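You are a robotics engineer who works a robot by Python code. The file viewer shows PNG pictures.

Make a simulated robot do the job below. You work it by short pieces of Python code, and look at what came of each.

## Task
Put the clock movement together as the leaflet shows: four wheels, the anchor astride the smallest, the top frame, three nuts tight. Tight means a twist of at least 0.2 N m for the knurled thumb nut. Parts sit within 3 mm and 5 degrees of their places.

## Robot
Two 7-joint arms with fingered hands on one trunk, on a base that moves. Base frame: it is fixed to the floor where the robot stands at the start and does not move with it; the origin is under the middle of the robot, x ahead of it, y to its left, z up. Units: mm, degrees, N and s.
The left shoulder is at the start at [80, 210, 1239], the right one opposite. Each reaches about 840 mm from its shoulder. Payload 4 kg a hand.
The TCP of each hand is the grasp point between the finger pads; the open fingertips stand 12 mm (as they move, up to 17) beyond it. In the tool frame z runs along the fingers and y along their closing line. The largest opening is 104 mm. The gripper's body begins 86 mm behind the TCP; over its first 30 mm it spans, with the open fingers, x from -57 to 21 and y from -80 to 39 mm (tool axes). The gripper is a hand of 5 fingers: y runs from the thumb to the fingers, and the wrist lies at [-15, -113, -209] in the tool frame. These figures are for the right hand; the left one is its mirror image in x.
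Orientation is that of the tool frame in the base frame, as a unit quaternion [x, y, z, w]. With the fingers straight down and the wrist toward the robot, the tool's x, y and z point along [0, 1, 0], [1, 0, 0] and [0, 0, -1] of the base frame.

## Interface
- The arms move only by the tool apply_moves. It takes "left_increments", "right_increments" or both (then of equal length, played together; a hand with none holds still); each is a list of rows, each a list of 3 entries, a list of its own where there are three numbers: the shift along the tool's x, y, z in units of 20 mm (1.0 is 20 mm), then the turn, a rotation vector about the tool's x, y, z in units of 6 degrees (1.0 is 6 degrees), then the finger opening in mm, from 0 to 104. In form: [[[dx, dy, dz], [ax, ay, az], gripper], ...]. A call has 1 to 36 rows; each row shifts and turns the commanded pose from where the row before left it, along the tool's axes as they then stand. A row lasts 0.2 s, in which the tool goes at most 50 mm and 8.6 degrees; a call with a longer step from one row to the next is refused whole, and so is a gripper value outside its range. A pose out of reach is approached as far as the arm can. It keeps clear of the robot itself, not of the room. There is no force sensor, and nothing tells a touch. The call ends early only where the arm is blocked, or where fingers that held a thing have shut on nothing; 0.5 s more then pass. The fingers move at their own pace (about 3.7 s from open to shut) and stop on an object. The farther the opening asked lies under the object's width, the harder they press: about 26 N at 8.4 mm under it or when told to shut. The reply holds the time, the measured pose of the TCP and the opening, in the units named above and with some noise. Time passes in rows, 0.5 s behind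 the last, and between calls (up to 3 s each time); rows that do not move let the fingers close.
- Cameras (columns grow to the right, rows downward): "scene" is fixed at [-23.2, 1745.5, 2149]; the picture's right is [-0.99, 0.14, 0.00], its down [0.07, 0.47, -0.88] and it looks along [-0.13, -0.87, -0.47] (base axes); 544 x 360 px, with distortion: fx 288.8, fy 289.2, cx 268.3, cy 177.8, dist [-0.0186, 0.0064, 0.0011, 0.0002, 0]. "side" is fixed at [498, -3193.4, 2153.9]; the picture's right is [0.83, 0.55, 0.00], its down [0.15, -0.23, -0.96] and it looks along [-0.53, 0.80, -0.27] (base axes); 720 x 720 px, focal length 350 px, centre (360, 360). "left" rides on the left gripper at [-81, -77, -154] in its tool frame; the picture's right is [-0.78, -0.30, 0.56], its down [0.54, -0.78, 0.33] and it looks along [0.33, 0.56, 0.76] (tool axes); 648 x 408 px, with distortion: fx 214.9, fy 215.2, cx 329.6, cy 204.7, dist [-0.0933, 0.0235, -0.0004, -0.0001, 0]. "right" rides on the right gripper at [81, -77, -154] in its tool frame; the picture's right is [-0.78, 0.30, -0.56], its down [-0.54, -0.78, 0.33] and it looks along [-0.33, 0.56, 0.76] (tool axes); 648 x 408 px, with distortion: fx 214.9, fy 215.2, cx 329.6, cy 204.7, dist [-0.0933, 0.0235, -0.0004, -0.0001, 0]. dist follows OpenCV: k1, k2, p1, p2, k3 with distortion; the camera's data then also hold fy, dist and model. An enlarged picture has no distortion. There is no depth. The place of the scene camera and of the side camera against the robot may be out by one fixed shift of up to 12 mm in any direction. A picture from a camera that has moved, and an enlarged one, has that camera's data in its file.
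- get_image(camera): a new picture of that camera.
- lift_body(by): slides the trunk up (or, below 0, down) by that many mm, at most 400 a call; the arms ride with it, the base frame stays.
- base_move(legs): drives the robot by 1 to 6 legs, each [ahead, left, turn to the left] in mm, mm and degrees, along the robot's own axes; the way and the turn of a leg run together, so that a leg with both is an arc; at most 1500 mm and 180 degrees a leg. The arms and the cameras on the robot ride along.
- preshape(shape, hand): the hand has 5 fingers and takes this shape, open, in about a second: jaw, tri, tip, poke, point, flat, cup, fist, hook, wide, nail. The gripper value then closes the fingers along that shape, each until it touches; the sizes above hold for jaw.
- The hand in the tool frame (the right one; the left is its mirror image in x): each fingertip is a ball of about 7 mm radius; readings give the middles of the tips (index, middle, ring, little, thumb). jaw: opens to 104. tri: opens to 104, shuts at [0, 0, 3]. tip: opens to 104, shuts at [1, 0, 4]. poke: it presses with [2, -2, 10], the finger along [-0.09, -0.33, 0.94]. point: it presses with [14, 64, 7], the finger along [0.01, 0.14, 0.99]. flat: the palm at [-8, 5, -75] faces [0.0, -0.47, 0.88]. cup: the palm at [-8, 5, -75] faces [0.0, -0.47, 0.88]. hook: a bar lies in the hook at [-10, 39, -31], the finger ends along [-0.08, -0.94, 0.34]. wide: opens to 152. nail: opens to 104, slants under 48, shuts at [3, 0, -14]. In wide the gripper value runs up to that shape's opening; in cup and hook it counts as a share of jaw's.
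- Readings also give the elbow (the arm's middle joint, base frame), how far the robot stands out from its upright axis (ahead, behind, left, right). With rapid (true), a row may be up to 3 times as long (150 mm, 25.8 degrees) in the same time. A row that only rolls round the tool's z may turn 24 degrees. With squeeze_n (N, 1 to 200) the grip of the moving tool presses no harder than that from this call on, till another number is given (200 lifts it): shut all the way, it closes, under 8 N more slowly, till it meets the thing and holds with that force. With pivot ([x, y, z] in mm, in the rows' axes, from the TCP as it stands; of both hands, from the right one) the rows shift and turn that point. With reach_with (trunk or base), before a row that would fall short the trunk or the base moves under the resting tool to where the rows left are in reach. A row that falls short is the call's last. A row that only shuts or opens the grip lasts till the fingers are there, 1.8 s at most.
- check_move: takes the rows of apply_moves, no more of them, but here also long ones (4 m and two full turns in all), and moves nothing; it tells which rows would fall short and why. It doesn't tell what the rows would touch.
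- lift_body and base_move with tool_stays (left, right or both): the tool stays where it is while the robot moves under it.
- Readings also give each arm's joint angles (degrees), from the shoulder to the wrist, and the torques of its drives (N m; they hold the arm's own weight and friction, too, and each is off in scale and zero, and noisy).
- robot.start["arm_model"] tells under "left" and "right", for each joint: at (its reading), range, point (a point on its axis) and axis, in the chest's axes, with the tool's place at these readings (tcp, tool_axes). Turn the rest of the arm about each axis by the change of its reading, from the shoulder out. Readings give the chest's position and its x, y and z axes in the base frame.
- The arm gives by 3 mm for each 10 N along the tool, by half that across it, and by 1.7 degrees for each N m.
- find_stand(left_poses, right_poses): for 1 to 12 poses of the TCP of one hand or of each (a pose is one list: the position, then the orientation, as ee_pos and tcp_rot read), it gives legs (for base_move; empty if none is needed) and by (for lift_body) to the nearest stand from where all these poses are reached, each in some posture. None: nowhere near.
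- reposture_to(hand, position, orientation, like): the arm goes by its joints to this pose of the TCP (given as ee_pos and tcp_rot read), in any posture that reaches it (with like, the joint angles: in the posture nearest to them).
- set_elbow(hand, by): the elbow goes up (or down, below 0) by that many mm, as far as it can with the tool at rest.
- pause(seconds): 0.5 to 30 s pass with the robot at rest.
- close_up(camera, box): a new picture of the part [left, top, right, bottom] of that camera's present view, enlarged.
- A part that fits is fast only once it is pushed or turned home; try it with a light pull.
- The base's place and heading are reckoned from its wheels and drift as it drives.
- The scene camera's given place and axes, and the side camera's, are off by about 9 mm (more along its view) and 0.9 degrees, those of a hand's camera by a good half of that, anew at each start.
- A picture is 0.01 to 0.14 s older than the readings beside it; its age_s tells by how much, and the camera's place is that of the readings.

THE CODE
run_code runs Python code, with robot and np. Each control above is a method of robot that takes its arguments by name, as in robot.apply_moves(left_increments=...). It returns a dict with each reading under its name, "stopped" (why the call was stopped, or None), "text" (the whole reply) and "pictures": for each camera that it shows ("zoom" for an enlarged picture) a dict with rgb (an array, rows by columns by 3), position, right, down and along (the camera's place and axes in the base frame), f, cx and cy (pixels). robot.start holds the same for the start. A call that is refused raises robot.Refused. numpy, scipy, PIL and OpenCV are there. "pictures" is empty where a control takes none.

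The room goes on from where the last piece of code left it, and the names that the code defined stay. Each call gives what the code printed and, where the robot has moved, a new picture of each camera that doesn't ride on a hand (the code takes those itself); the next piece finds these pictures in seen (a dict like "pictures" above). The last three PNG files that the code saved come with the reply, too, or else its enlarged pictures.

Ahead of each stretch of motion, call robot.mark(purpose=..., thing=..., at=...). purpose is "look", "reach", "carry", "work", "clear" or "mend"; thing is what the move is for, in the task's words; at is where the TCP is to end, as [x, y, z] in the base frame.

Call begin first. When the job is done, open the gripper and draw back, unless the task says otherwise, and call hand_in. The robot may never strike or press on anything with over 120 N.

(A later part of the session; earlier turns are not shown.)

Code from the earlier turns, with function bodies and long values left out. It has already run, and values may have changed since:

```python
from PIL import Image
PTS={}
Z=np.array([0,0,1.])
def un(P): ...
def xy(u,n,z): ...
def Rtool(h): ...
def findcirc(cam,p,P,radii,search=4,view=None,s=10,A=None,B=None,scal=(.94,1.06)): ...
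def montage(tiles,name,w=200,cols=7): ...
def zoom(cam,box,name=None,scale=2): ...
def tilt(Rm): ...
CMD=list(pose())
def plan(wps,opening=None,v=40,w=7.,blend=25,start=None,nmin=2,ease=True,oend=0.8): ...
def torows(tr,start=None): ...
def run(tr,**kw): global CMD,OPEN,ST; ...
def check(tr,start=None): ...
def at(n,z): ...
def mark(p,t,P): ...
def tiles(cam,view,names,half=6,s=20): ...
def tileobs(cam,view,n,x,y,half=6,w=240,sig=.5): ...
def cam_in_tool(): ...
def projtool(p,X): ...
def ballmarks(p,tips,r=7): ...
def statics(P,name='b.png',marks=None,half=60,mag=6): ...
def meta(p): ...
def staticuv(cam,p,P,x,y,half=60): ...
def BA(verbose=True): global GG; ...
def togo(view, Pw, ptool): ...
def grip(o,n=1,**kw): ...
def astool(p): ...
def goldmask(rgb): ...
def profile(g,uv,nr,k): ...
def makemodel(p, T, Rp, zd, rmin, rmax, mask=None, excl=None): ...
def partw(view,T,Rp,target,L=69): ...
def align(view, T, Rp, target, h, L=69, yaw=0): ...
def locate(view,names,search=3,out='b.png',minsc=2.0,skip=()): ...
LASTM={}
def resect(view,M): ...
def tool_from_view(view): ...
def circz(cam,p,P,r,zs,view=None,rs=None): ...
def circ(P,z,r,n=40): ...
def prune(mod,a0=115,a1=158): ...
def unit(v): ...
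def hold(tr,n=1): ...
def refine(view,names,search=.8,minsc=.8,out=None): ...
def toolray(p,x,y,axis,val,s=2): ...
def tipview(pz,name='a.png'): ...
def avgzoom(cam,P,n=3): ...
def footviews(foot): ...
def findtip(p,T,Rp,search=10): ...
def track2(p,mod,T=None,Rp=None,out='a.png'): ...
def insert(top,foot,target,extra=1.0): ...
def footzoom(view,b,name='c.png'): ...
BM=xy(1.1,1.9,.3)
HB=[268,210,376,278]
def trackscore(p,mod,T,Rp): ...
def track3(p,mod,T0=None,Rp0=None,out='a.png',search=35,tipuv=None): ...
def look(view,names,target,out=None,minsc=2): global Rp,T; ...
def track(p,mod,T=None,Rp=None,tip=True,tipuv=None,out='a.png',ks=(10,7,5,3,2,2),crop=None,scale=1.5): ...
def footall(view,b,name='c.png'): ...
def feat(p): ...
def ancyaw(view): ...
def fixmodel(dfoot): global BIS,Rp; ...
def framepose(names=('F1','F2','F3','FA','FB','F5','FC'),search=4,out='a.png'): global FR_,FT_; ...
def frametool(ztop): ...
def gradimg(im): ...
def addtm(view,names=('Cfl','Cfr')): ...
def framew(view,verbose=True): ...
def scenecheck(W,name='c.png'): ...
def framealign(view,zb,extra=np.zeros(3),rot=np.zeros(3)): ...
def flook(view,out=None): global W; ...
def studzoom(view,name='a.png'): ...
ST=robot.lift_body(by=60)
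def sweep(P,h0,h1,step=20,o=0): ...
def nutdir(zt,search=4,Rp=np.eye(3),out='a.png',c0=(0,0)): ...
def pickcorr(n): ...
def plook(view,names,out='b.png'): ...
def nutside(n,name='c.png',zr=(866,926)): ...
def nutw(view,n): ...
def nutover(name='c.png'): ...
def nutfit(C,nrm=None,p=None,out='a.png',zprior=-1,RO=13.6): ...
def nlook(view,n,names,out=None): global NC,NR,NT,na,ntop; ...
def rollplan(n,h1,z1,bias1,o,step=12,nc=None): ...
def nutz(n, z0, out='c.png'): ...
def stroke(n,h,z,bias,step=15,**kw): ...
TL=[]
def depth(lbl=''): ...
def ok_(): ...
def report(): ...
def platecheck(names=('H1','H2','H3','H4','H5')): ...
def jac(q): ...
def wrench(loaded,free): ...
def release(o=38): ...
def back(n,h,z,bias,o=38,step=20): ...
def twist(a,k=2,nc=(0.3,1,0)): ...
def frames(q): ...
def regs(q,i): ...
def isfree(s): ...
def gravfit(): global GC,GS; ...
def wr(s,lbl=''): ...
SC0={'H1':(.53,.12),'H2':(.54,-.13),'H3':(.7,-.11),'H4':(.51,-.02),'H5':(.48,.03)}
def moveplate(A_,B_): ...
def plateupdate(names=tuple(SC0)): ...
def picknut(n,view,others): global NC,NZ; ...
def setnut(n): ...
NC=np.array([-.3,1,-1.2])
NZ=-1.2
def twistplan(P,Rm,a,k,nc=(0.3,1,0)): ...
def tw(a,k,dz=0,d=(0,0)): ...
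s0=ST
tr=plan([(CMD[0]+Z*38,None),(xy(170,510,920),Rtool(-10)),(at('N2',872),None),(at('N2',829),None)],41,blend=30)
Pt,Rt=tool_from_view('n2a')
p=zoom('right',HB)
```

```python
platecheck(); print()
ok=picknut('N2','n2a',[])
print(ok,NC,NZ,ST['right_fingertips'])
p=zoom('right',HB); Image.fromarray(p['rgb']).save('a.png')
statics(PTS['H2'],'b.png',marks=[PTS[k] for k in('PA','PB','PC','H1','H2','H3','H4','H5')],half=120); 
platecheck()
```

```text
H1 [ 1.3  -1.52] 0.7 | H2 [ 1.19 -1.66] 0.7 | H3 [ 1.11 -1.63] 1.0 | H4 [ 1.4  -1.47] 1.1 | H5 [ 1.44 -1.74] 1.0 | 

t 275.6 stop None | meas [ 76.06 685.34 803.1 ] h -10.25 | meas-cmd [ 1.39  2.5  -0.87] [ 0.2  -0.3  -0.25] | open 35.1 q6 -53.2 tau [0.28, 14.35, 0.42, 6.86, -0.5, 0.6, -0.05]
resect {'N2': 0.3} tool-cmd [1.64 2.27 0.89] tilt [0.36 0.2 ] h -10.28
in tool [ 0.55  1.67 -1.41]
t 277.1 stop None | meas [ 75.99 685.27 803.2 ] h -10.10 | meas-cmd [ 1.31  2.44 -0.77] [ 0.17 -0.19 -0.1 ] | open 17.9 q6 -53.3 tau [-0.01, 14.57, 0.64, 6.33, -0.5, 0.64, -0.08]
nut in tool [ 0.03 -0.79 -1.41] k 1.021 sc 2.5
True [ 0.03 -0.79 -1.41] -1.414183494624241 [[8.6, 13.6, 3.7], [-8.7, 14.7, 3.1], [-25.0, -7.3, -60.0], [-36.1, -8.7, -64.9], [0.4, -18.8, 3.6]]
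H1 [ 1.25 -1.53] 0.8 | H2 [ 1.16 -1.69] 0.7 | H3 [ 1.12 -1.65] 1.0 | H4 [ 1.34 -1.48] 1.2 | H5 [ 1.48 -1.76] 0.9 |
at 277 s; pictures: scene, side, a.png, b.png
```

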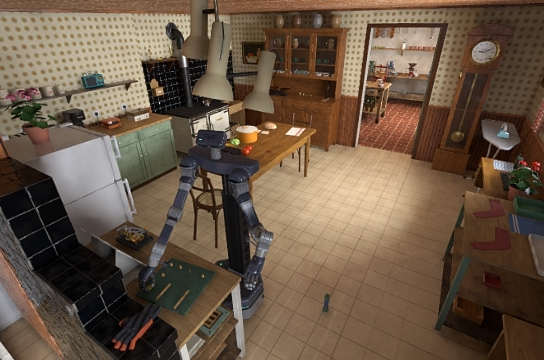

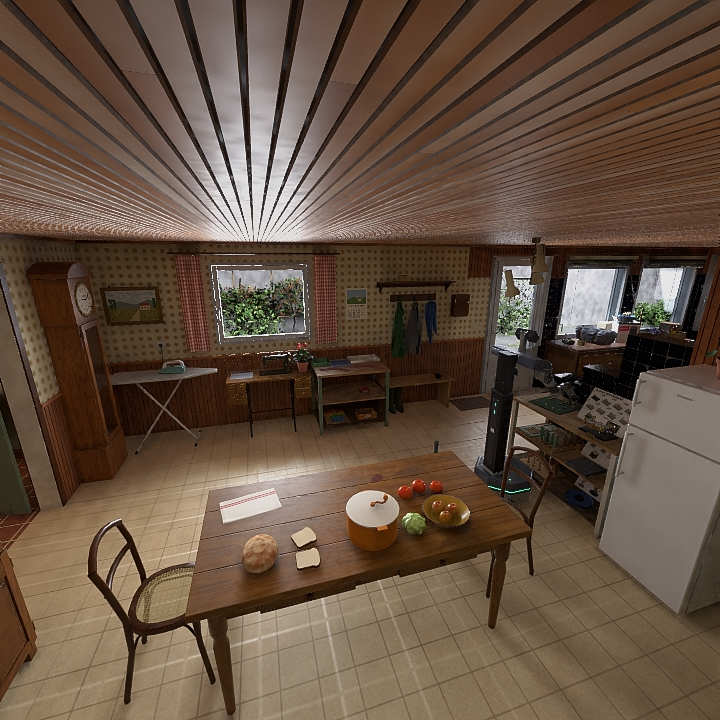

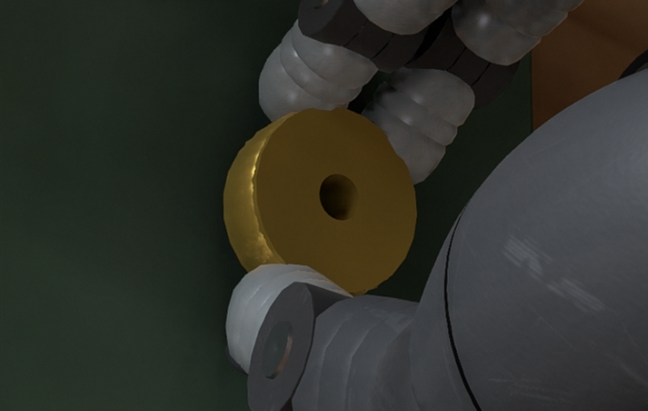

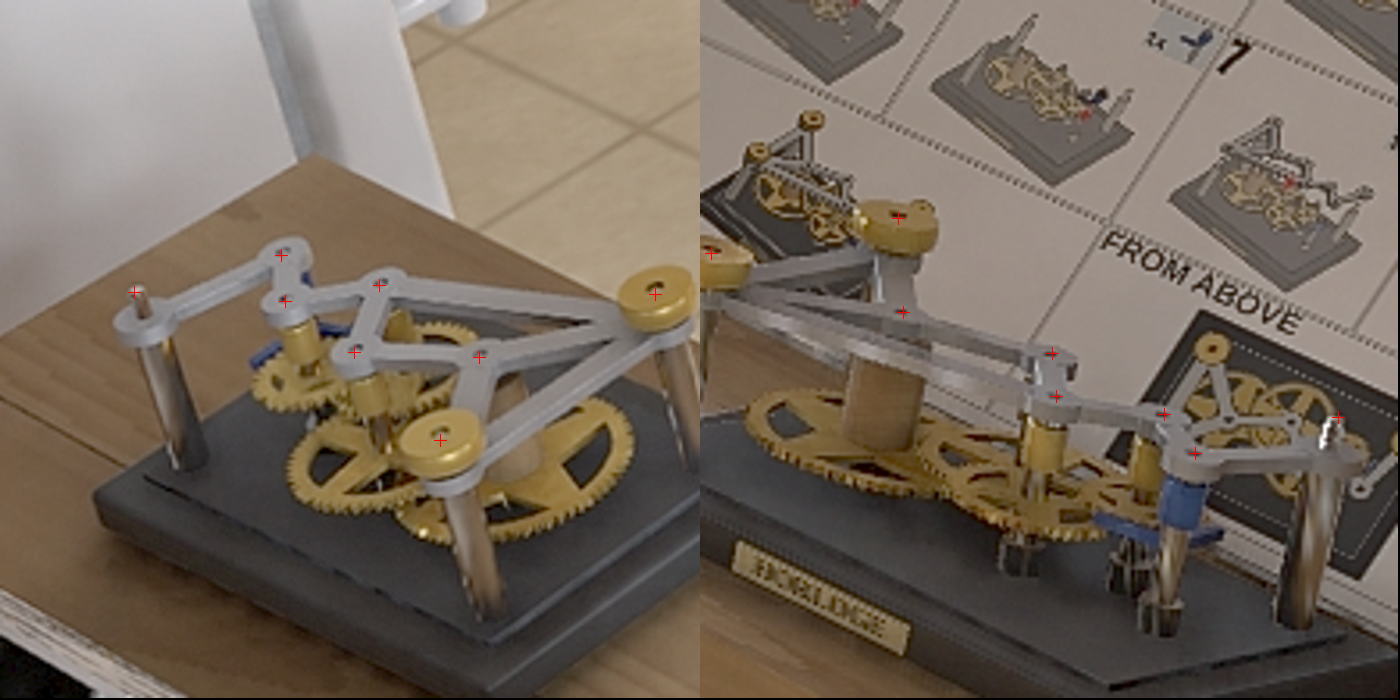

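```python
print(SC0); plateupdate(); print({k:un(PTS[k]) for k in ('PA','PB','PC')})
def carry(h): 
    Rm=Rtool(h); G=at('PC',910)-Rm@(NC*[1,1,0])
    return plan([(CMD[0]+Z*55,None),(xy(170,520,915),None),(xy(445,480,932),Rtool(h*.6)),(G+Z*20,Rm),(G,None)],0,blend=30)
for h in(40,50,60,70):
    tr=carry(h); print(h,len(tr)); check(tr)
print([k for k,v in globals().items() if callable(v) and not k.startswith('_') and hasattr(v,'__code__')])
```

```text
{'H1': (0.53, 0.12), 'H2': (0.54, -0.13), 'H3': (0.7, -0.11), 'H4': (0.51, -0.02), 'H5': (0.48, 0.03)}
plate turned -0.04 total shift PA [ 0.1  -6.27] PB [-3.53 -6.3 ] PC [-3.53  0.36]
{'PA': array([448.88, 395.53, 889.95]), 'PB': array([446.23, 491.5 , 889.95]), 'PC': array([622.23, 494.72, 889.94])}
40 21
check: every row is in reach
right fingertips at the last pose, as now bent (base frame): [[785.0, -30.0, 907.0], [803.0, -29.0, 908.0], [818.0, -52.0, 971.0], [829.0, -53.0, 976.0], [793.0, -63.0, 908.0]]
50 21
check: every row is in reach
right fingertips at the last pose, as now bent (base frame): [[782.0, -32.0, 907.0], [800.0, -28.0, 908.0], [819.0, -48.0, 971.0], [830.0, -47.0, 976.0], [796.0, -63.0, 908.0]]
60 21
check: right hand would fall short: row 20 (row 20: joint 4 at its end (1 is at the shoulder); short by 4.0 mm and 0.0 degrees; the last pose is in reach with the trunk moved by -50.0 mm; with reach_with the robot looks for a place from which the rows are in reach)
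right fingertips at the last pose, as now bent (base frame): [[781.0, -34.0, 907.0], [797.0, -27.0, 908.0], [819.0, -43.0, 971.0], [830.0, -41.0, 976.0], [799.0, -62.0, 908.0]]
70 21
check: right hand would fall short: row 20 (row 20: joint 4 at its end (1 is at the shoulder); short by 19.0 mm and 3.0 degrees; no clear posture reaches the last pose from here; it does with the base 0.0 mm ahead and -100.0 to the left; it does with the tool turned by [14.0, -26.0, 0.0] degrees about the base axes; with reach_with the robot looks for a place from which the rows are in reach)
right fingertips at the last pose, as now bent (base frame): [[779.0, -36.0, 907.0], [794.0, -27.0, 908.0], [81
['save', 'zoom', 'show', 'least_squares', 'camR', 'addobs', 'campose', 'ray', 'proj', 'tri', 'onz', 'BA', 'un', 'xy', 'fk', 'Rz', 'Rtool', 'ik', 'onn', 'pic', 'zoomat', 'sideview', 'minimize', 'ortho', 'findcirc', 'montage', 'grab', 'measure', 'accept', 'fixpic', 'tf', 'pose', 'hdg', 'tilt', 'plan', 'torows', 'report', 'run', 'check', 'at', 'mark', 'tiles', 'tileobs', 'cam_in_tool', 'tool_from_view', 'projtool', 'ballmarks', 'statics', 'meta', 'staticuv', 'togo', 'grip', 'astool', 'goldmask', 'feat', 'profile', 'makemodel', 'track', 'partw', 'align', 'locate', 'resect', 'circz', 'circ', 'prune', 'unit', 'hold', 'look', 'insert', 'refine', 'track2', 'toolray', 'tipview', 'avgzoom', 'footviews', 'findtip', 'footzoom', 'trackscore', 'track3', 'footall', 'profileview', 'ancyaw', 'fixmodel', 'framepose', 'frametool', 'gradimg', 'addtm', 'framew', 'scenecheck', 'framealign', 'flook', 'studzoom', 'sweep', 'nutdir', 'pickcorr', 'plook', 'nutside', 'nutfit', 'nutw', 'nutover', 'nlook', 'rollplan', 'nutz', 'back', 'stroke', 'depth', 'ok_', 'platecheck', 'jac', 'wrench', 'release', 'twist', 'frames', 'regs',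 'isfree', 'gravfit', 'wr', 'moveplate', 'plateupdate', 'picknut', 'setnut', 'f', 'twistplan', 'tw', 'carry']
at 277 s; pictures: scene, side, 1225_zoom.png, 1227_zoom.png, 1229_zoom.png
```

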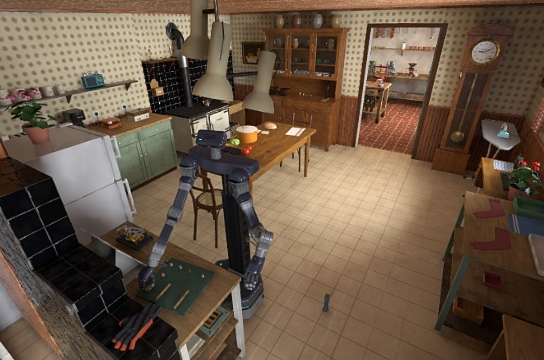

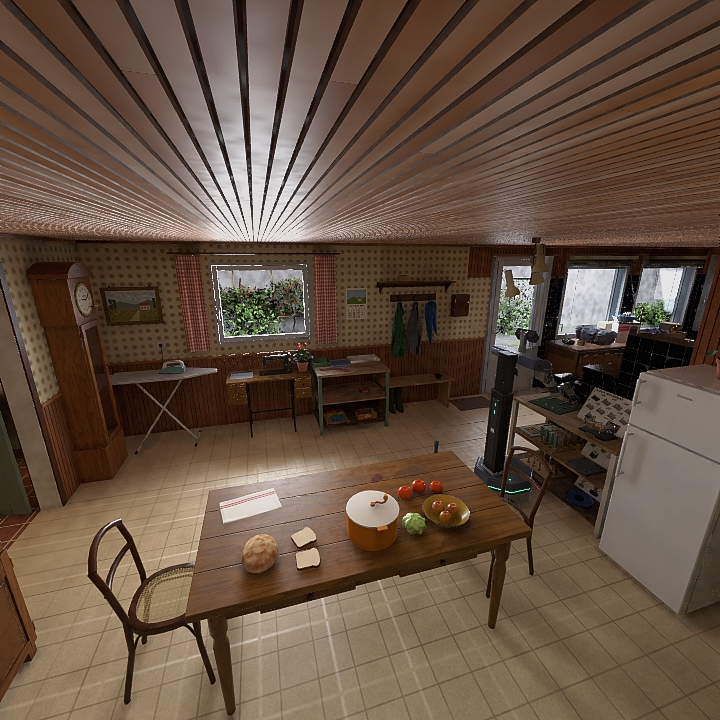

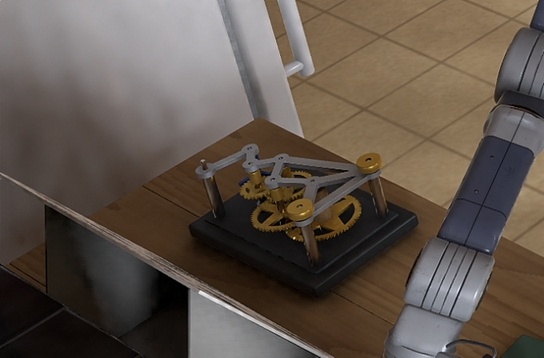

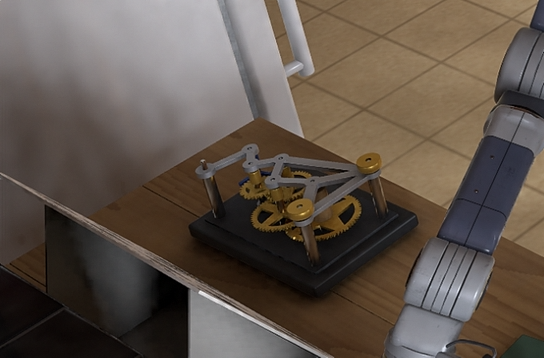

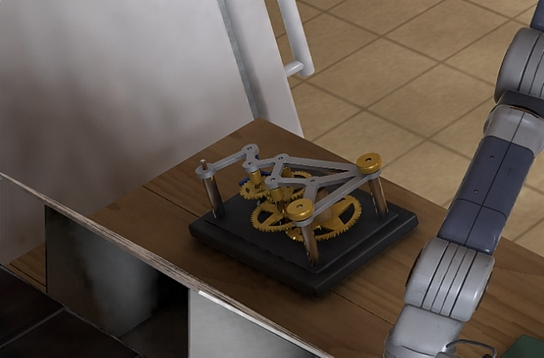

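```python
mark('carry','third nut',at('PC',893))
run(hold(carry(38)))
nlook('pc1','PC',['H3','H4','H5','H2'],out='b.png')
p=zoom('right',HB); Image.fromarray(p['rgb']).save('a.png')
print(ST['right_joint angles'],ST['right joints allow a turn about the tool\'s z of'])
```

```text
t 282.7 stop None | meas [622.01 494.99 910.7 ] h 37.92 | meas-cmd [ 0.25 -0.36  0.7 ] [ 0.34  0.13 -0.08] | open 17.5 q6 -92.4 tau [-0.19, 15.71, 1.12, 6.19, 0.89, 0.11, -0.02]
resect {'H3': 1.5, 'H4': 0.6, 'H5': 2.1, 'H2': 1.3, 'Cfl': 1.2, 'Cfr': 1.7} tool-cmd [-0.36 -0.66 -0.2 ] tilt [-0.13  0.38] h 37.55
nut [ 0.02 -0.64 -1.41] tilt [ 0.04 -2.84] n 200 med 0.29
nut top-stud [-0.45 -0.55 21.27] bottom(14)-stud [ 0.08 -0.04  7.29] tilt [2.15 2.07]
[55.3, 61.8, -8.4, 32.4, 44.8, -92.4, -86.9] [190.0, -10.0]
at 283 s; pictures: scene, side, b.png, a.png
```

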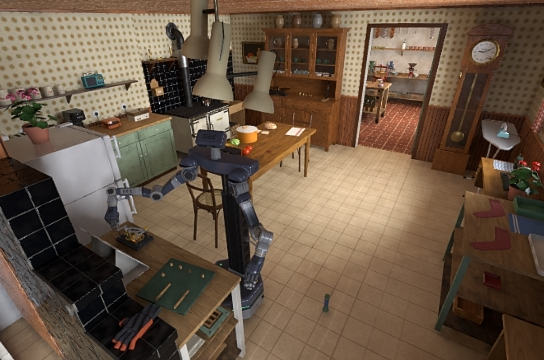

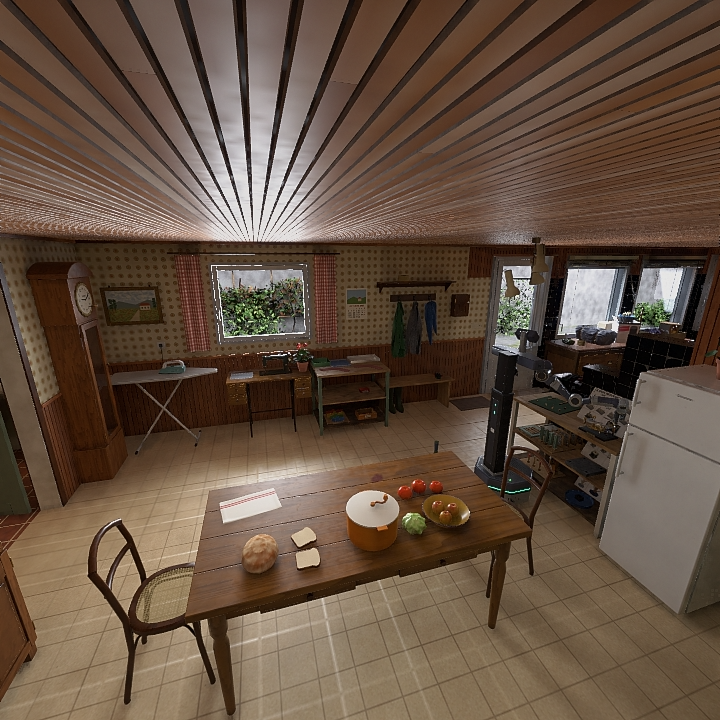

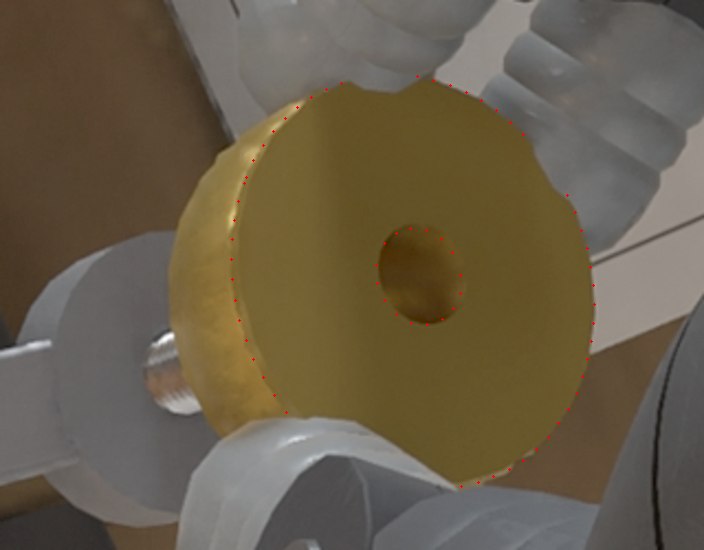

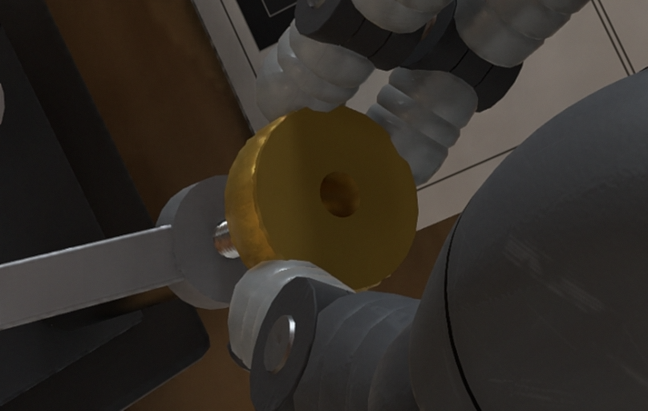

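```python
M={k:v for k,v in LASTM['pc1'].items() if k[0]=='H'}
resect('pc1',M); ntop,na,NR=nutw('pc1','PC')
nutside('PC','a.png'); nutover('b.png')
```

```text
resect {'H3': 0.5, 'H4': 0.1, 'H5': 0.6, 'H2': 0.5} tool-cmd [-0.41 -0.65  0.37] tilt [-0.07  0.3 ] h 37.76
nut top-stud [-0.5  -0.53 21.84] bottom(14)-stud [ 0.04 -0.04  7.86] tilt [2.21 2.01]
at 283 s; pictures: a.png, b.png
```

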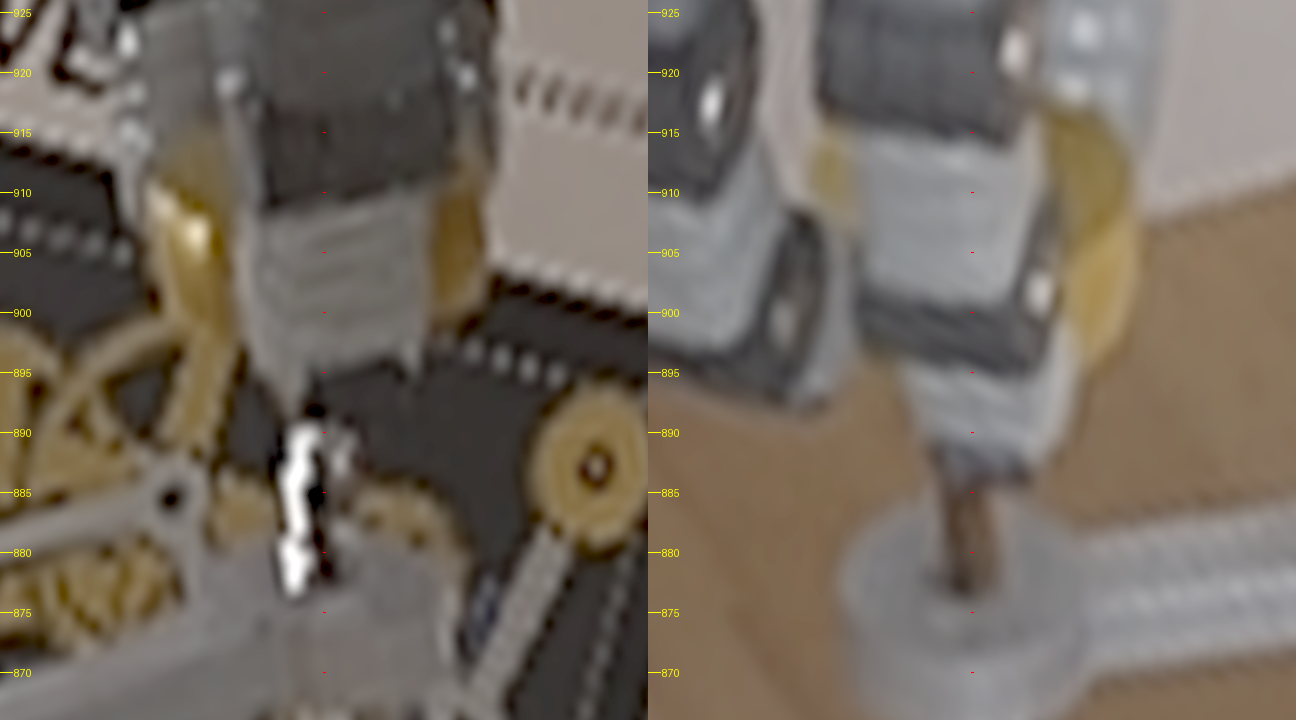

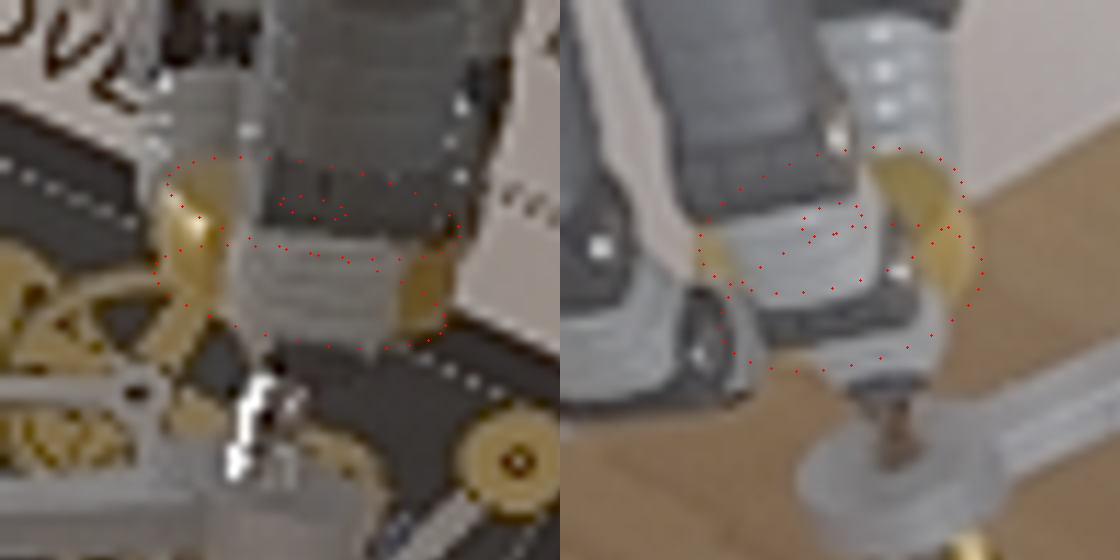

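```python
s0=ST
setnut('PC'); wr(ST)
p=depth('C0'); Image.fromarray(p['rgb']).save('b.png'); montage([TL[0],TL[-1]],'a.png',320,4)
nlook('pc2','PC',['H3','H4','H5','H2'],out=None)
for h in(-130,-140,-150,-160):
    print(h); check(rollplan('PC',h,CMD[0][2],np.zeros(3),0,15))
```

```text
t 284.3 stop None | meas [622.04 494.21 893.  ] h 37.92 | meas-cmd [ 0.16 -1.33  1.69] [ 0.43  0.21 -0.08] | open 17.4 q6 -90.2 tau [0.04, 14.38, 0.91, 5.63, 0.58, -0.05, -0.13]
 t 284.3 F [-0.16 -0.27 -1.35] M [0.03 0.06 0.09] +-0.07
hole in tool [-0.66 -0.31 -1.41]
resect {'H3': 1.5, 'H4': 1.1, 'H5': 2.6, 'H2': 1.7, 'Cfl': 1.1, 'Cfr': 1.8} tool-cmd [-0.1  -0.85  1.02] tilt [-0.13  0.45] h 37.55
nut [-0.46 -0.59 -1.41] tilt [-0.68 -0.61] n 210 med 0.48
nut top-stud [ 0.27 -0.23  3.8 ] bottom(14)-stud [  0.25   0.11 -10.2 ] tilt [-0.06  1.36]
-130
check: every row is in reach
right fingertips at the last pose, as now bent (base frame): [[805.0, -58.0, 888.0], [787.0, -62.0, 889.0], [768.0, -45.0, 957.0], [756.0, -45.0, 962.0], [791.0, -28.0, 889.0]]
-140
check: every row is in reach
right fingertips at the last pose, as now bent (base frame): [[803.0, -60.0, 888.0], [785.0, -60.0, 889.0], [769.0, -41.0, 957.0], [757.0, -39.0, 962.0], [795.0, -28.0, 889.0]]
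-150
check: every row is in reach
right fingertips at the last pose, as now bent (base frame): [[800.0, -61.0, 888.0], [782.0, -59.0, 889.0], [770.0, -37.0, 957.0], [759.0, -33.0, 962.0], [798.0, -28.0, 889.0]]
-160
check: right hand would fall short: row 15 (row 15: joint 4 at its end (1 is at the shoulder); short by 2.0 mm and 7.0 degrees; the last pose is in reach with the trunk moved by -100.0 mm; with reach_with the robot looks for a place from which the rows are in reach)
right fingertips at the last pose, as now bent (base frame): [[797.0, -62.0, 888.0], [780.0, -56.0, 889.0], [772.0, -33.0, 957.0], [761.0, -27.0, 962.0], [801.0, -29.0, 889.0]]
at 284 s; pictures: scene, side, b.png, a.png
```

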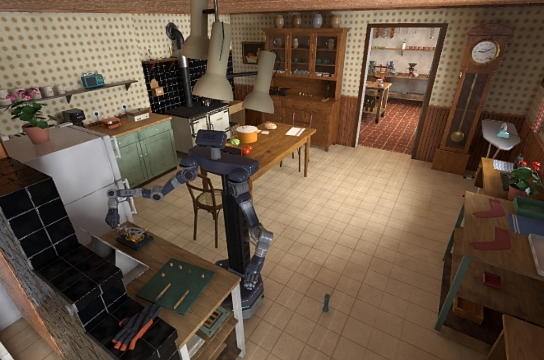

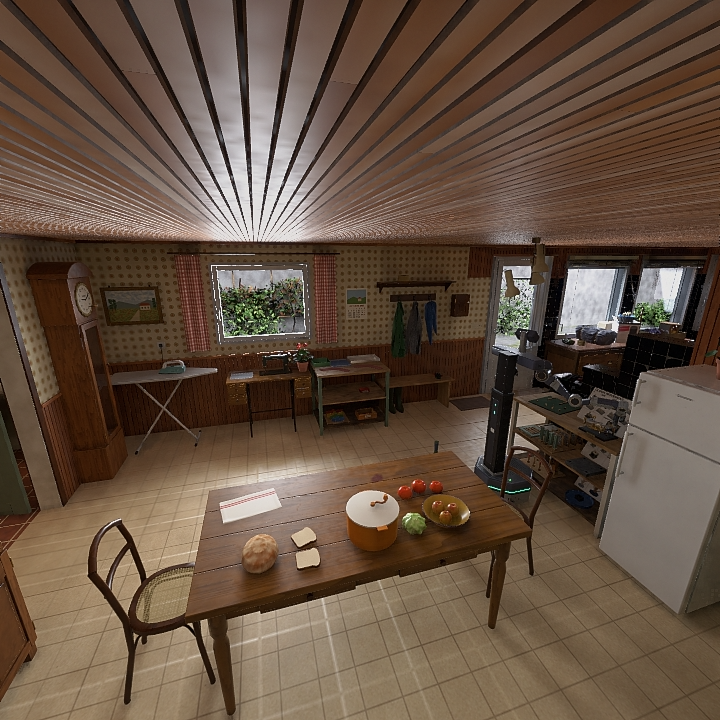

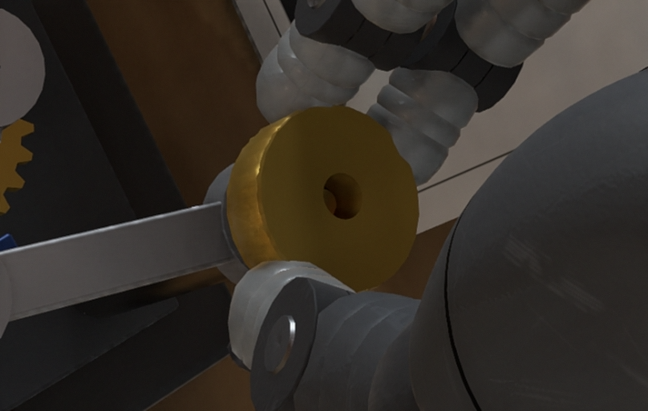

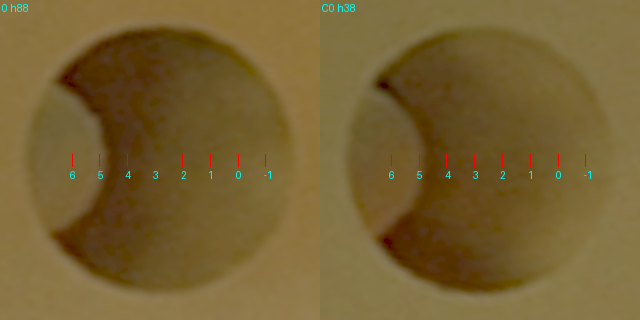

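```python
mark('work','third nut',at('PC',892))
V=lambda u,n,z: np.array(xy(u,n,z))-np.array(xy(0,0,0))
BI=V(-.4,-.65,.4)
run(rollplan('PC',-136,892.0,BI,0,15)); w=wr(ST); t=ST['right_fingertips']; print([t[i] for i in (0,1,4)],ST['right_joint angles'])
TURN=174
p=depth('C1'); Image.fromarray(p['rgb']).save('b.png'); montage(TL[-2:],'a.png',320,4)
```

```text
t 287.3 stop None | meas [622.52 495.18 891.7 ] h -136.35 | meas-cmd [-0.85 -0.09  0.1 ] [ 0.07 -0.25 -0.35] | open 17.3 q6 -99.9 tau [0.42, 15.14, -0.87, 5.87, -0.99, -0.04, 0.0]
 t 287.3 F [ 0.56 -1.38 -0.12] M [ 0.01  0.12 -0.1 ] +-0.07
[[8.6, 13.6, 3.7], [-8.2, 13.9, 3.3], [0.1, -18.7, 1.7]] [28.5, 61.9, 2.5, 28.6, -38.2, -99.9, 103.0]
hole in tool [-0.74 -0.73 -1.41]
at 287 s; pictures: scene, side, b.png, a.png
```

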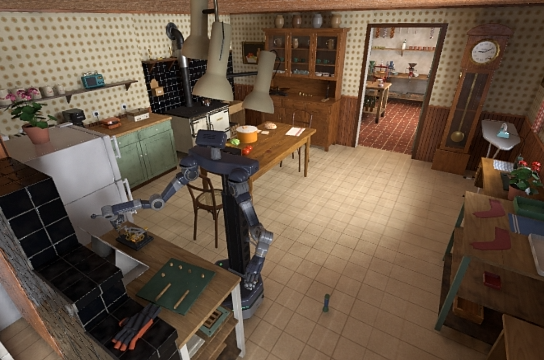

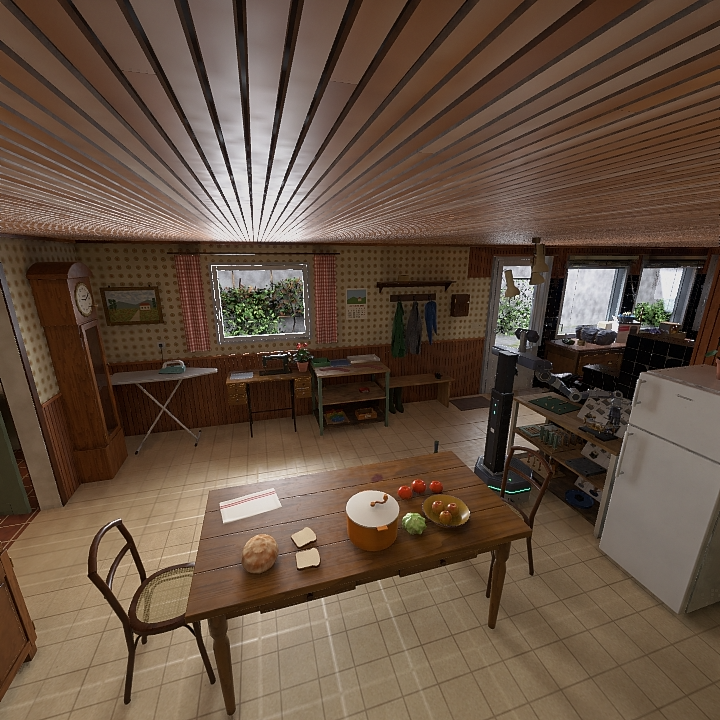

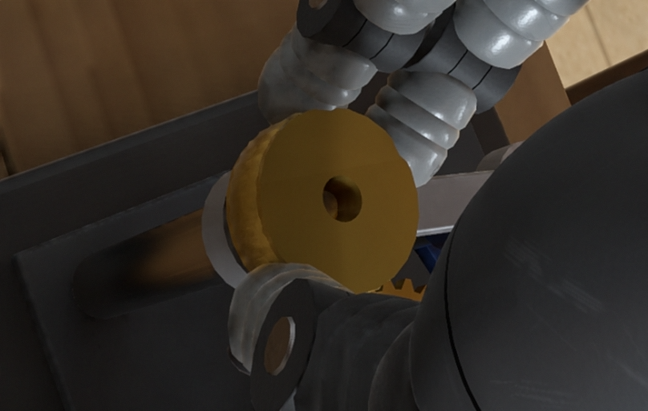

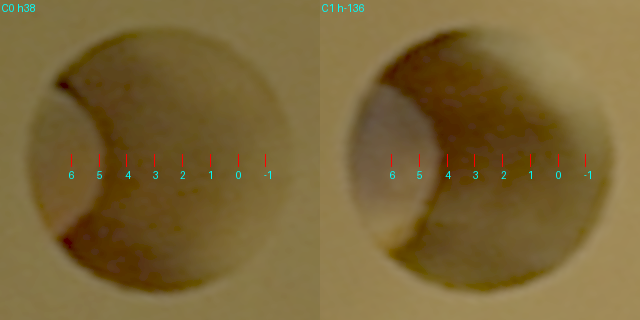

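```python
NC=np.array([-.2,.6,-1.2]); NZ=-1.2
B0=V(-.4,-.65,.2); B1=V(-.6,-.3,.0)
def hole(z):
    q=astool(zoom('right',HB)); return findcirc('tool',q,np.array([0,0.5,z]),[13.55,3.18,3.18],5,A=np.array([-1.,0,0]),B=np.array([0,1.,0]))[0]
def cycle(h0=42,h1=-138,sq=15):
    global B0,B1,TURN,NZ
    top=889.95+4.75-TURN/360
    if not back('PC',h0,top-1.0,B0,o=38): return False
    ez=ST['right_ee_pos'][2]-(top-1.0); ez*=.6
    C=hole(-1.0+ez); e=-(CMD[1]@((C-NC)*[1,1,0]))+Z*ez
    print('  hole',C,'err',un(e)-un(np.zeros(3)))
    if np.linalg.norm(e)>3.5: return False
    B0=B0+e; B1=B1+e
    G=CMD[0]-e; c0=CMD[0].copy(); CMD[0]=G
    tr=[(G,CMD[1],0)]+rollplan('PC',h1,top-(h0-h1)/360-1.2,B1,0,15); CMD[0]=c0
    if np.linalg.norm(e)>1.0: tr=[(G,CMD[1],38)]+tr
    else: tr=[(c0,CMD[1],0)]+tr[1:]
    if not run(tr,squeeze_n=sq): return False
    TURN+=h0-h1; w=wr(ST); t=ST['right_fingertips']; print('  ',[t[i] for i in (0,1,4)],'TURN',TURN)
    global p; p=depth('C %d'%TURN)
    return abs(t[4][0])<3.5 and np.hypot(*w[:2])<8 and ST['right_opening']>15.5
for i in range(2):
    if not cycle(): print('STOP'); break
Image.fromarray(p['rgb']).save('b.png'); montage(TL[-4:],'a.png',320,4)
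```

```text
t 290.9 stop None | meas [622.61 494.32 893.6 ] h 42.04 | meas-cmd [-0.27 -0.47  0.58] [ 0.32 -0.02  0.04] | open 38.0 q6 -91.0 tau [-0.38, 15.65, 1.13, 6.22, 0.91, 0.07, -0.1]
  hole [-0.1   1.01 -0.77] err [ 0.35 -0.24  0.23]
t 295.3 stop None | meas [623.28 494.92 893.1 ] h -138.42 | meas-cmd [ 1.06 -0.92  0.81] [-0.02 -0.32 -0.41] | open 17.4 q6 -100.6 tau [1.09, 15.71, -1.21, 6.26, -1.41, -0.15, 0.04]
 t 295.3 F [-0.38 -2.17  1.24] M [-0.04  0.12 -0.08] +-0.07
   [[8.5, 15.2, 4.4], [-9.3, 14.7, 2.6], [0.3, -17.3, 3.2]] TURN 354
hole in tool [ 0.78 -0.48 -1.2 ]
t 299.0 stop None | meas [621.94 494.93 893.2 ] h 41.93 | meas-cmd [-0.59 -0.1   0.91] [ 0.17  0.15 -0.07] | open 35.6 q6 -90.9 tau [-0.05, 15.14, 1.31, 6.34, 0.78, -0.06, -0.02]
  hole [-0.48  0.75 -0.71] err [-0.1  -0.3   0.29]
t 303.1 stop None | meas [623.17 495.49 892.8 ] h -138.19 | meas-cmd [ 0.84 -0.64  1.3 ] [ 0.23 -0.26 -0.19] | open 18.6 q6 -100.6 tau [0.86, 15.3, -0.94, 6.27, -1.09, -0.41, -0.09]
 t 303.1 F [-1.   -0.74  1.42] M [ 0.07  0.04 -0.02] +-0.07
   [[8.4, 14.6, 4.3], [-9.0, 16.4, 3.5], [-0.5, -17.5, 3.0]] TURN 534
hole in tool [-0.28 -0.32 -1.2 ]
at 303 s; pictures: scene, side, b.png, a.png
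```

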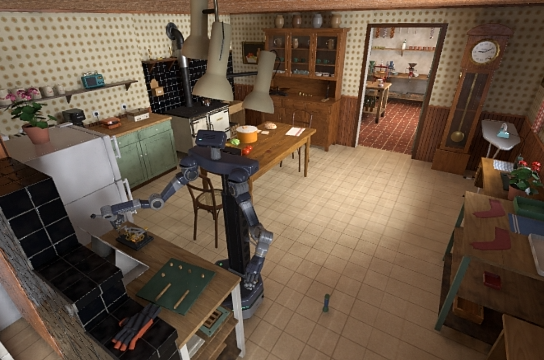

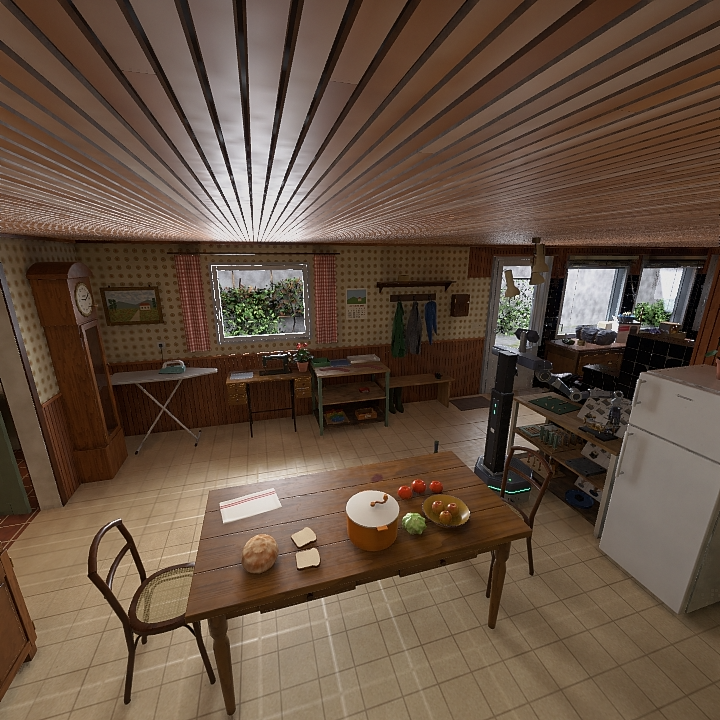

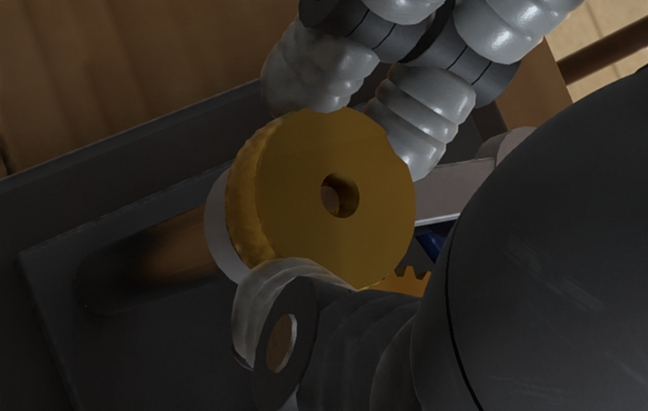

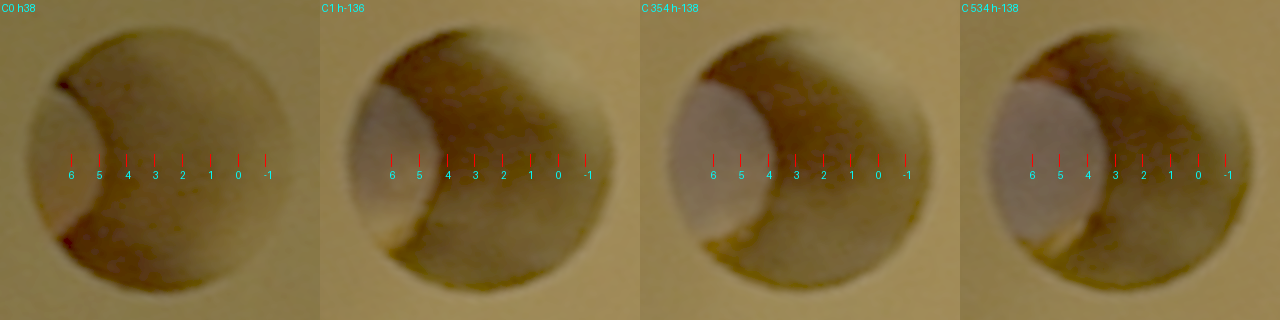

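```python
for h0,h1 in((42,-136),(42,-136),(40,-110)):
    if not cycle(h0,h1): print('STOP'); break
Image.fromarray(p['rgb']).save('b.png'); montage(TL[-4:],'a.png',320,4)
```

```text
t 306.7 stop None | meas [623.77 493.62 893.4 ] h 41.93 | meas-cmd [ 1.14 -1.71  1.9 ] [ 0.17  0.15 -0.07] | open 36.9 q6 -90.8 tau [0.09, 14.87, 1.29, 6.48, 0.77, 0.01, -0.01]
  hole [ 0.36  0.66 -0.29] err [0.45 0.33 0.71]
t 310.8 stop None | meas [622.3  496.32 892.7 ] h -136.24 | meas-cmd [0.44 0.53 2.41] [ 0.41  0.07 -0.24] | open 18.6 q6 -100.5 tau [0.98, 14.25, -0.84, 6.29, -0.96, -0.62, -0.1]
 t 310.8 F [-1.93  0.08  0.95] M [ 0.06 -0.01 -0.03] +-0.07
   [[9.0, 15.5, 4.5], [-8.2, 15.2, 4.2], [-0.2, -18.3, 2.6]] TURN 712
hole in tool [ 0.96 -0.5  -1.2 ]
t 314.2 stop None | meas [623.99 494.88 893.1 ] h 41.81 | meas-cmd [ 1.8  -0.11  2.81] [ 0.09  0.08 -0.19] | open 37.8 q6 -90.6 tau [0.06, 14.97, 1.14, 6.69, 0.74, -0.1, -0.04]
  hole [ 0.15  1.35 -0.17] err [ 0.76 -0.33  0.83]
t 318.4 stop None | meas [622.73 495.23 891.7 ] h -136.12 | meas-cmd [ 1.64 -0.88  2.73] [-0.09 -0.24 -0.12] | open 18.4 q6 -100.4 tau [0.89, 14.8, -0.44, 5.71, -1.18, -0.99, -0.05]
 t 318.4 F [-2.8   0.23  1.67] M [ 0.09  0.08 -0.18] +-0.07
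   [[9.4, 15.1, 4.2], [-8.5, 15.2, 3.8], [1.1, -18.1, 2.2]] TURN 890
hole in tool [ 0.24 -0.05 -1.2 ]
t 322.8 stop None | meas [623.35 494.84 890.2 ] h 39.64 | meas-cmd [ 1.95 -0.47  1.23] [ 0.09  0.07 -0.36] | open 37.0 q6 -90.1 tau [0.2, 14.46, 1.11, 6.47, 0.76, 0.11, -0.12]
  hole [ 0.64  0.63 -1.62] err [ 0.67  0.52 -0.62]
t 326.7 stop None | meas [623.04 495.64 890.9 ] h -110.42 | meas-cmd [2.83 0.22 1.73] [ 0.28 -0.19 -0.42] | open 19.1 q6 -93.8 tau [0.35, 13.44, -0.17, 6.03, -1.03, -0.49, -0.12]
 t 326.7 F [-2.11  0.92  1.39] M [ 0.06  0.14 -0.16] +-0.07
   [[8.7, 16.5, 3.8], [-8.7, 16.1, 3.8], [1.1, -18.0, 2.2]] TURN 1040
hole in tool [ 0.65  0.32 -1.2 ]
at 327 s; pictures: scene, side, b.png, a.png
```

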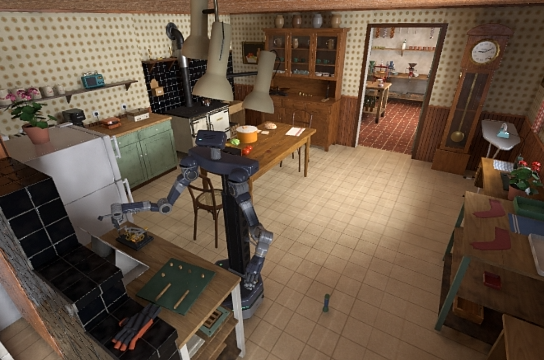

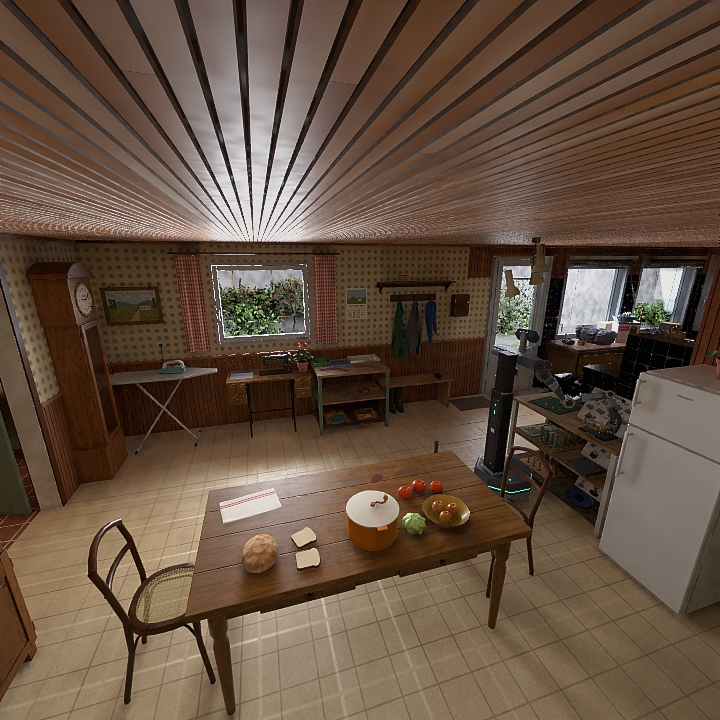

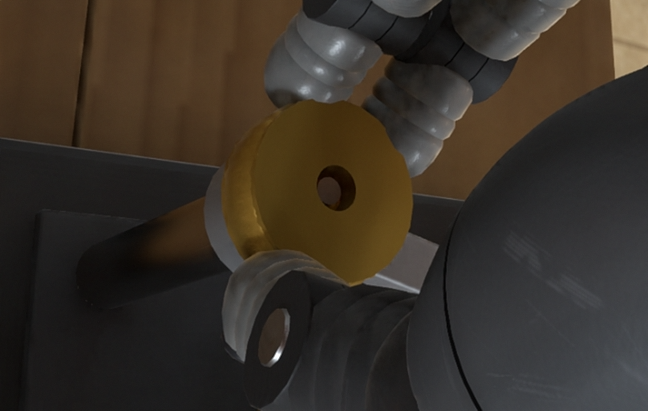

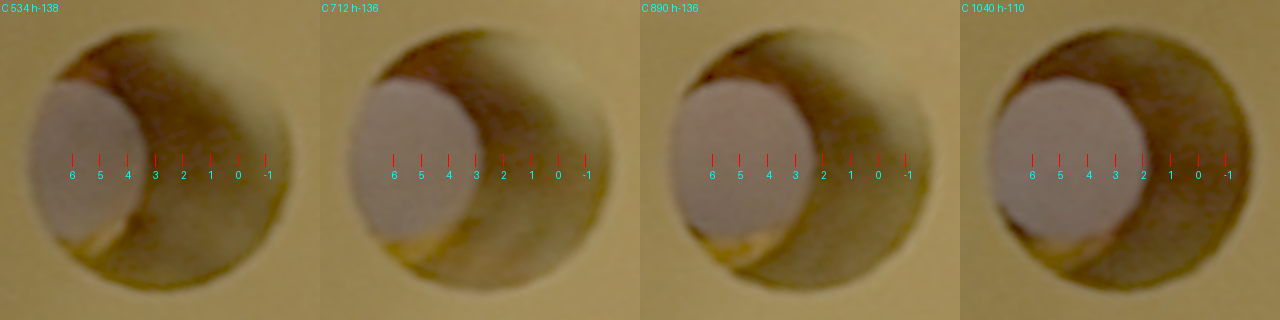

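```python
top=891.8
back('PC',20,top-1.2,B0,o=38); sfree=ST; wr(ST)
ez=.5*(ST['right_ee_pos'][2]-(top-1.2)); C=hole(-1.2+ez); e=-(CMD[1]@((C-np.array([.4,.6,0]))*[1,1,0]))+Z*ez; print(C,e)
assert np.linalg.norm(e)<2.5
G=CMD[0]-e
run([(G,CMD[1],0)]+twistplan(G,CMD[1],26,3),squeeze_n=40); w=wr(ST); t=ST['right_fingertips']; print([t[i] for i in (0,1,4)])
for i in range(6):
    if w[5]<-.48 or t[4][0]<-6.8 or t[4][0]>3.5 or np.hypot(*w[:2])>9 or ST['right_opening']<14: break
    w,t=tw(13,2)
p=depth('C last'); Image.fromarray(p['rgb']).save('b.png'); montage(TL[-3:],'a.png',320,4)
```

```text
t 329.8 stop None | meas [623.07 493.8  891.3 ] h 20.02 | meas-cmd [ 2.56 -0.95  2.34] [ 0.18 -0.3   0.02] | open 38.0 q6 -84.8 tau [-0.36, 13.92, 0.86, 6.07, 0.68, 0.26, -0.08]
 t 329.8 F [ 0.74  0.18 -0.68] M [-0.03  0.19  0.04] +-0.07
[ 0.19  1.29 -0.85] [-0.45 -0.57  0.35]
t 331.9 stop None | meas [622.68 494.39 890.4 ] h -6.20 | meas-cmd [ 2.63 -0.9   1.79] [ 0.47  0.03 -0.2 ] | open 16.2 q6 -76.5 tau [-0.02, 12.38, 0.96, 7.15, 0.49, 0.38, -0.01]
 t 331.9 F [-1.58  1.41  1.22] M [-0.12  0.07 -0.14] +-0.07
[[9.8, 15.0, 3.9], [-8.3, 16.3, 4.3], [-0.9, -16.8, 3.1]]
t 333.2 stop None | meas [623.55 493.42 889.6 ] h -19.32 | meas-cmd [ 3.73 -1.85  0.99] [ 0.22  0.05 -0.32] | open 15.6 q6 -73.6 tau [-1.22, 13.22, 0.57, 7.18, 0.72, 0.64, 0.03]
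 t 333.2 F [0.43 1.76 2.15] M [ 0.01  0.2  -0.07] +-0.07
[[11.4, 14.7, 3.6], [-9.7, 14.9, 3.2], [1.0, -16.0, 2.7]]
t 334.0 stop None | meas [621.72 493.66 890.3 ] h -32.04 | meas-cmd [ 2.14 -1.64  1.69] [ 0.1   0.12 -0.04] | open 15.6 q6 -72.2 tau [-1.32, 13.13, 0.43, 7.53, 0.55, 0.92, 0.06]
 t 334.0 F [0.79 1.69 2.59] M [-0.    0.15 -0.13] +-0.06
[[10.1, 16.0, 4.3], [-9.7, 14.9, 3.2], [-0.3, -16.9, 2.1]]
t 334.8 stop None | meas [621.36 493.47 890.6 ] h -45.22 | meas-cmd [ 1.99 -1.92  1.99] [ 0.    0.   -0.22] | open 15.5 q6 -72.6 tau [-0.9, 12.47, 0.15, 8.43, 0.3, 0.62, 0.05]
 t 334.8 F [-1.93  4.06  4.7 ] M [-0.08  0.05 -0.17] +-0.06
[[11.7, 15.7, 4.5], [-10.4, 16.0, 3.6], [0.2, -16.3, 2.3]]
t 335.6 stop None | meas [621.29 493.55 890.5 ] h -58.28 | meas-cmd [ 2.12 -1.98  1.89] [ 0.34 -0.05 -0.28] | open 15.5 q6 -74.6 tau [-1.31, 12.76, -0.13, 7.28, 0.05, 0.54, 0.03]
 t 335.6 F [-0.18  3.06  2.87] M [ 0.01  0.21 -0.21] +-0.06
[[9.8, 15.0, 3.6], [-10.2, 15.4, 2.6], [1.3, -15.8, 1.9]]
t 336.3 stop None | meas [621.29 495.95 890.3 ] h -71.05 | meas-cmd [2.28 0.25 1.69] [ 0.19 -0.17 -0.05] | open 15.3 q6 -78.5 tau [-2.03, 13.51, -0.53, 7.55, -0.04, 0.81, 0.07]
 t 336.3 F [1.71 3.13 3.17] M [-0.06  0.21 -0.24] +-0.06
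[[12.5, 13.6, 4.0], [-9.4, 15.8, 3.4], [0.0, -16.8, 1.2]]
t 337.2 stop None | meas [621.1  495.12 891.7 ] h -83.94 | meas-cmd [ 2.2  -0.79  3.09] [ 0.07 -0.15  0.06] | open 15.3 q6 -83.7 tau [-1.03, 13.52, -0.18, 8.17, -0.51, 0.31, -0.04]
 t 337.2 F [-1.38  3.49  4.88] M [ 0.02 -0.01 -0.08] +-0.07
[[11.9, 14.3, 3.1], [-9.4, 15.8, 3.4], [-1.2, -15.6, 2.0]]
hole in tool [ 0.12  1.17 -1.2 ]
at 337 s; pictures: scene, side, b.png, a.png
```

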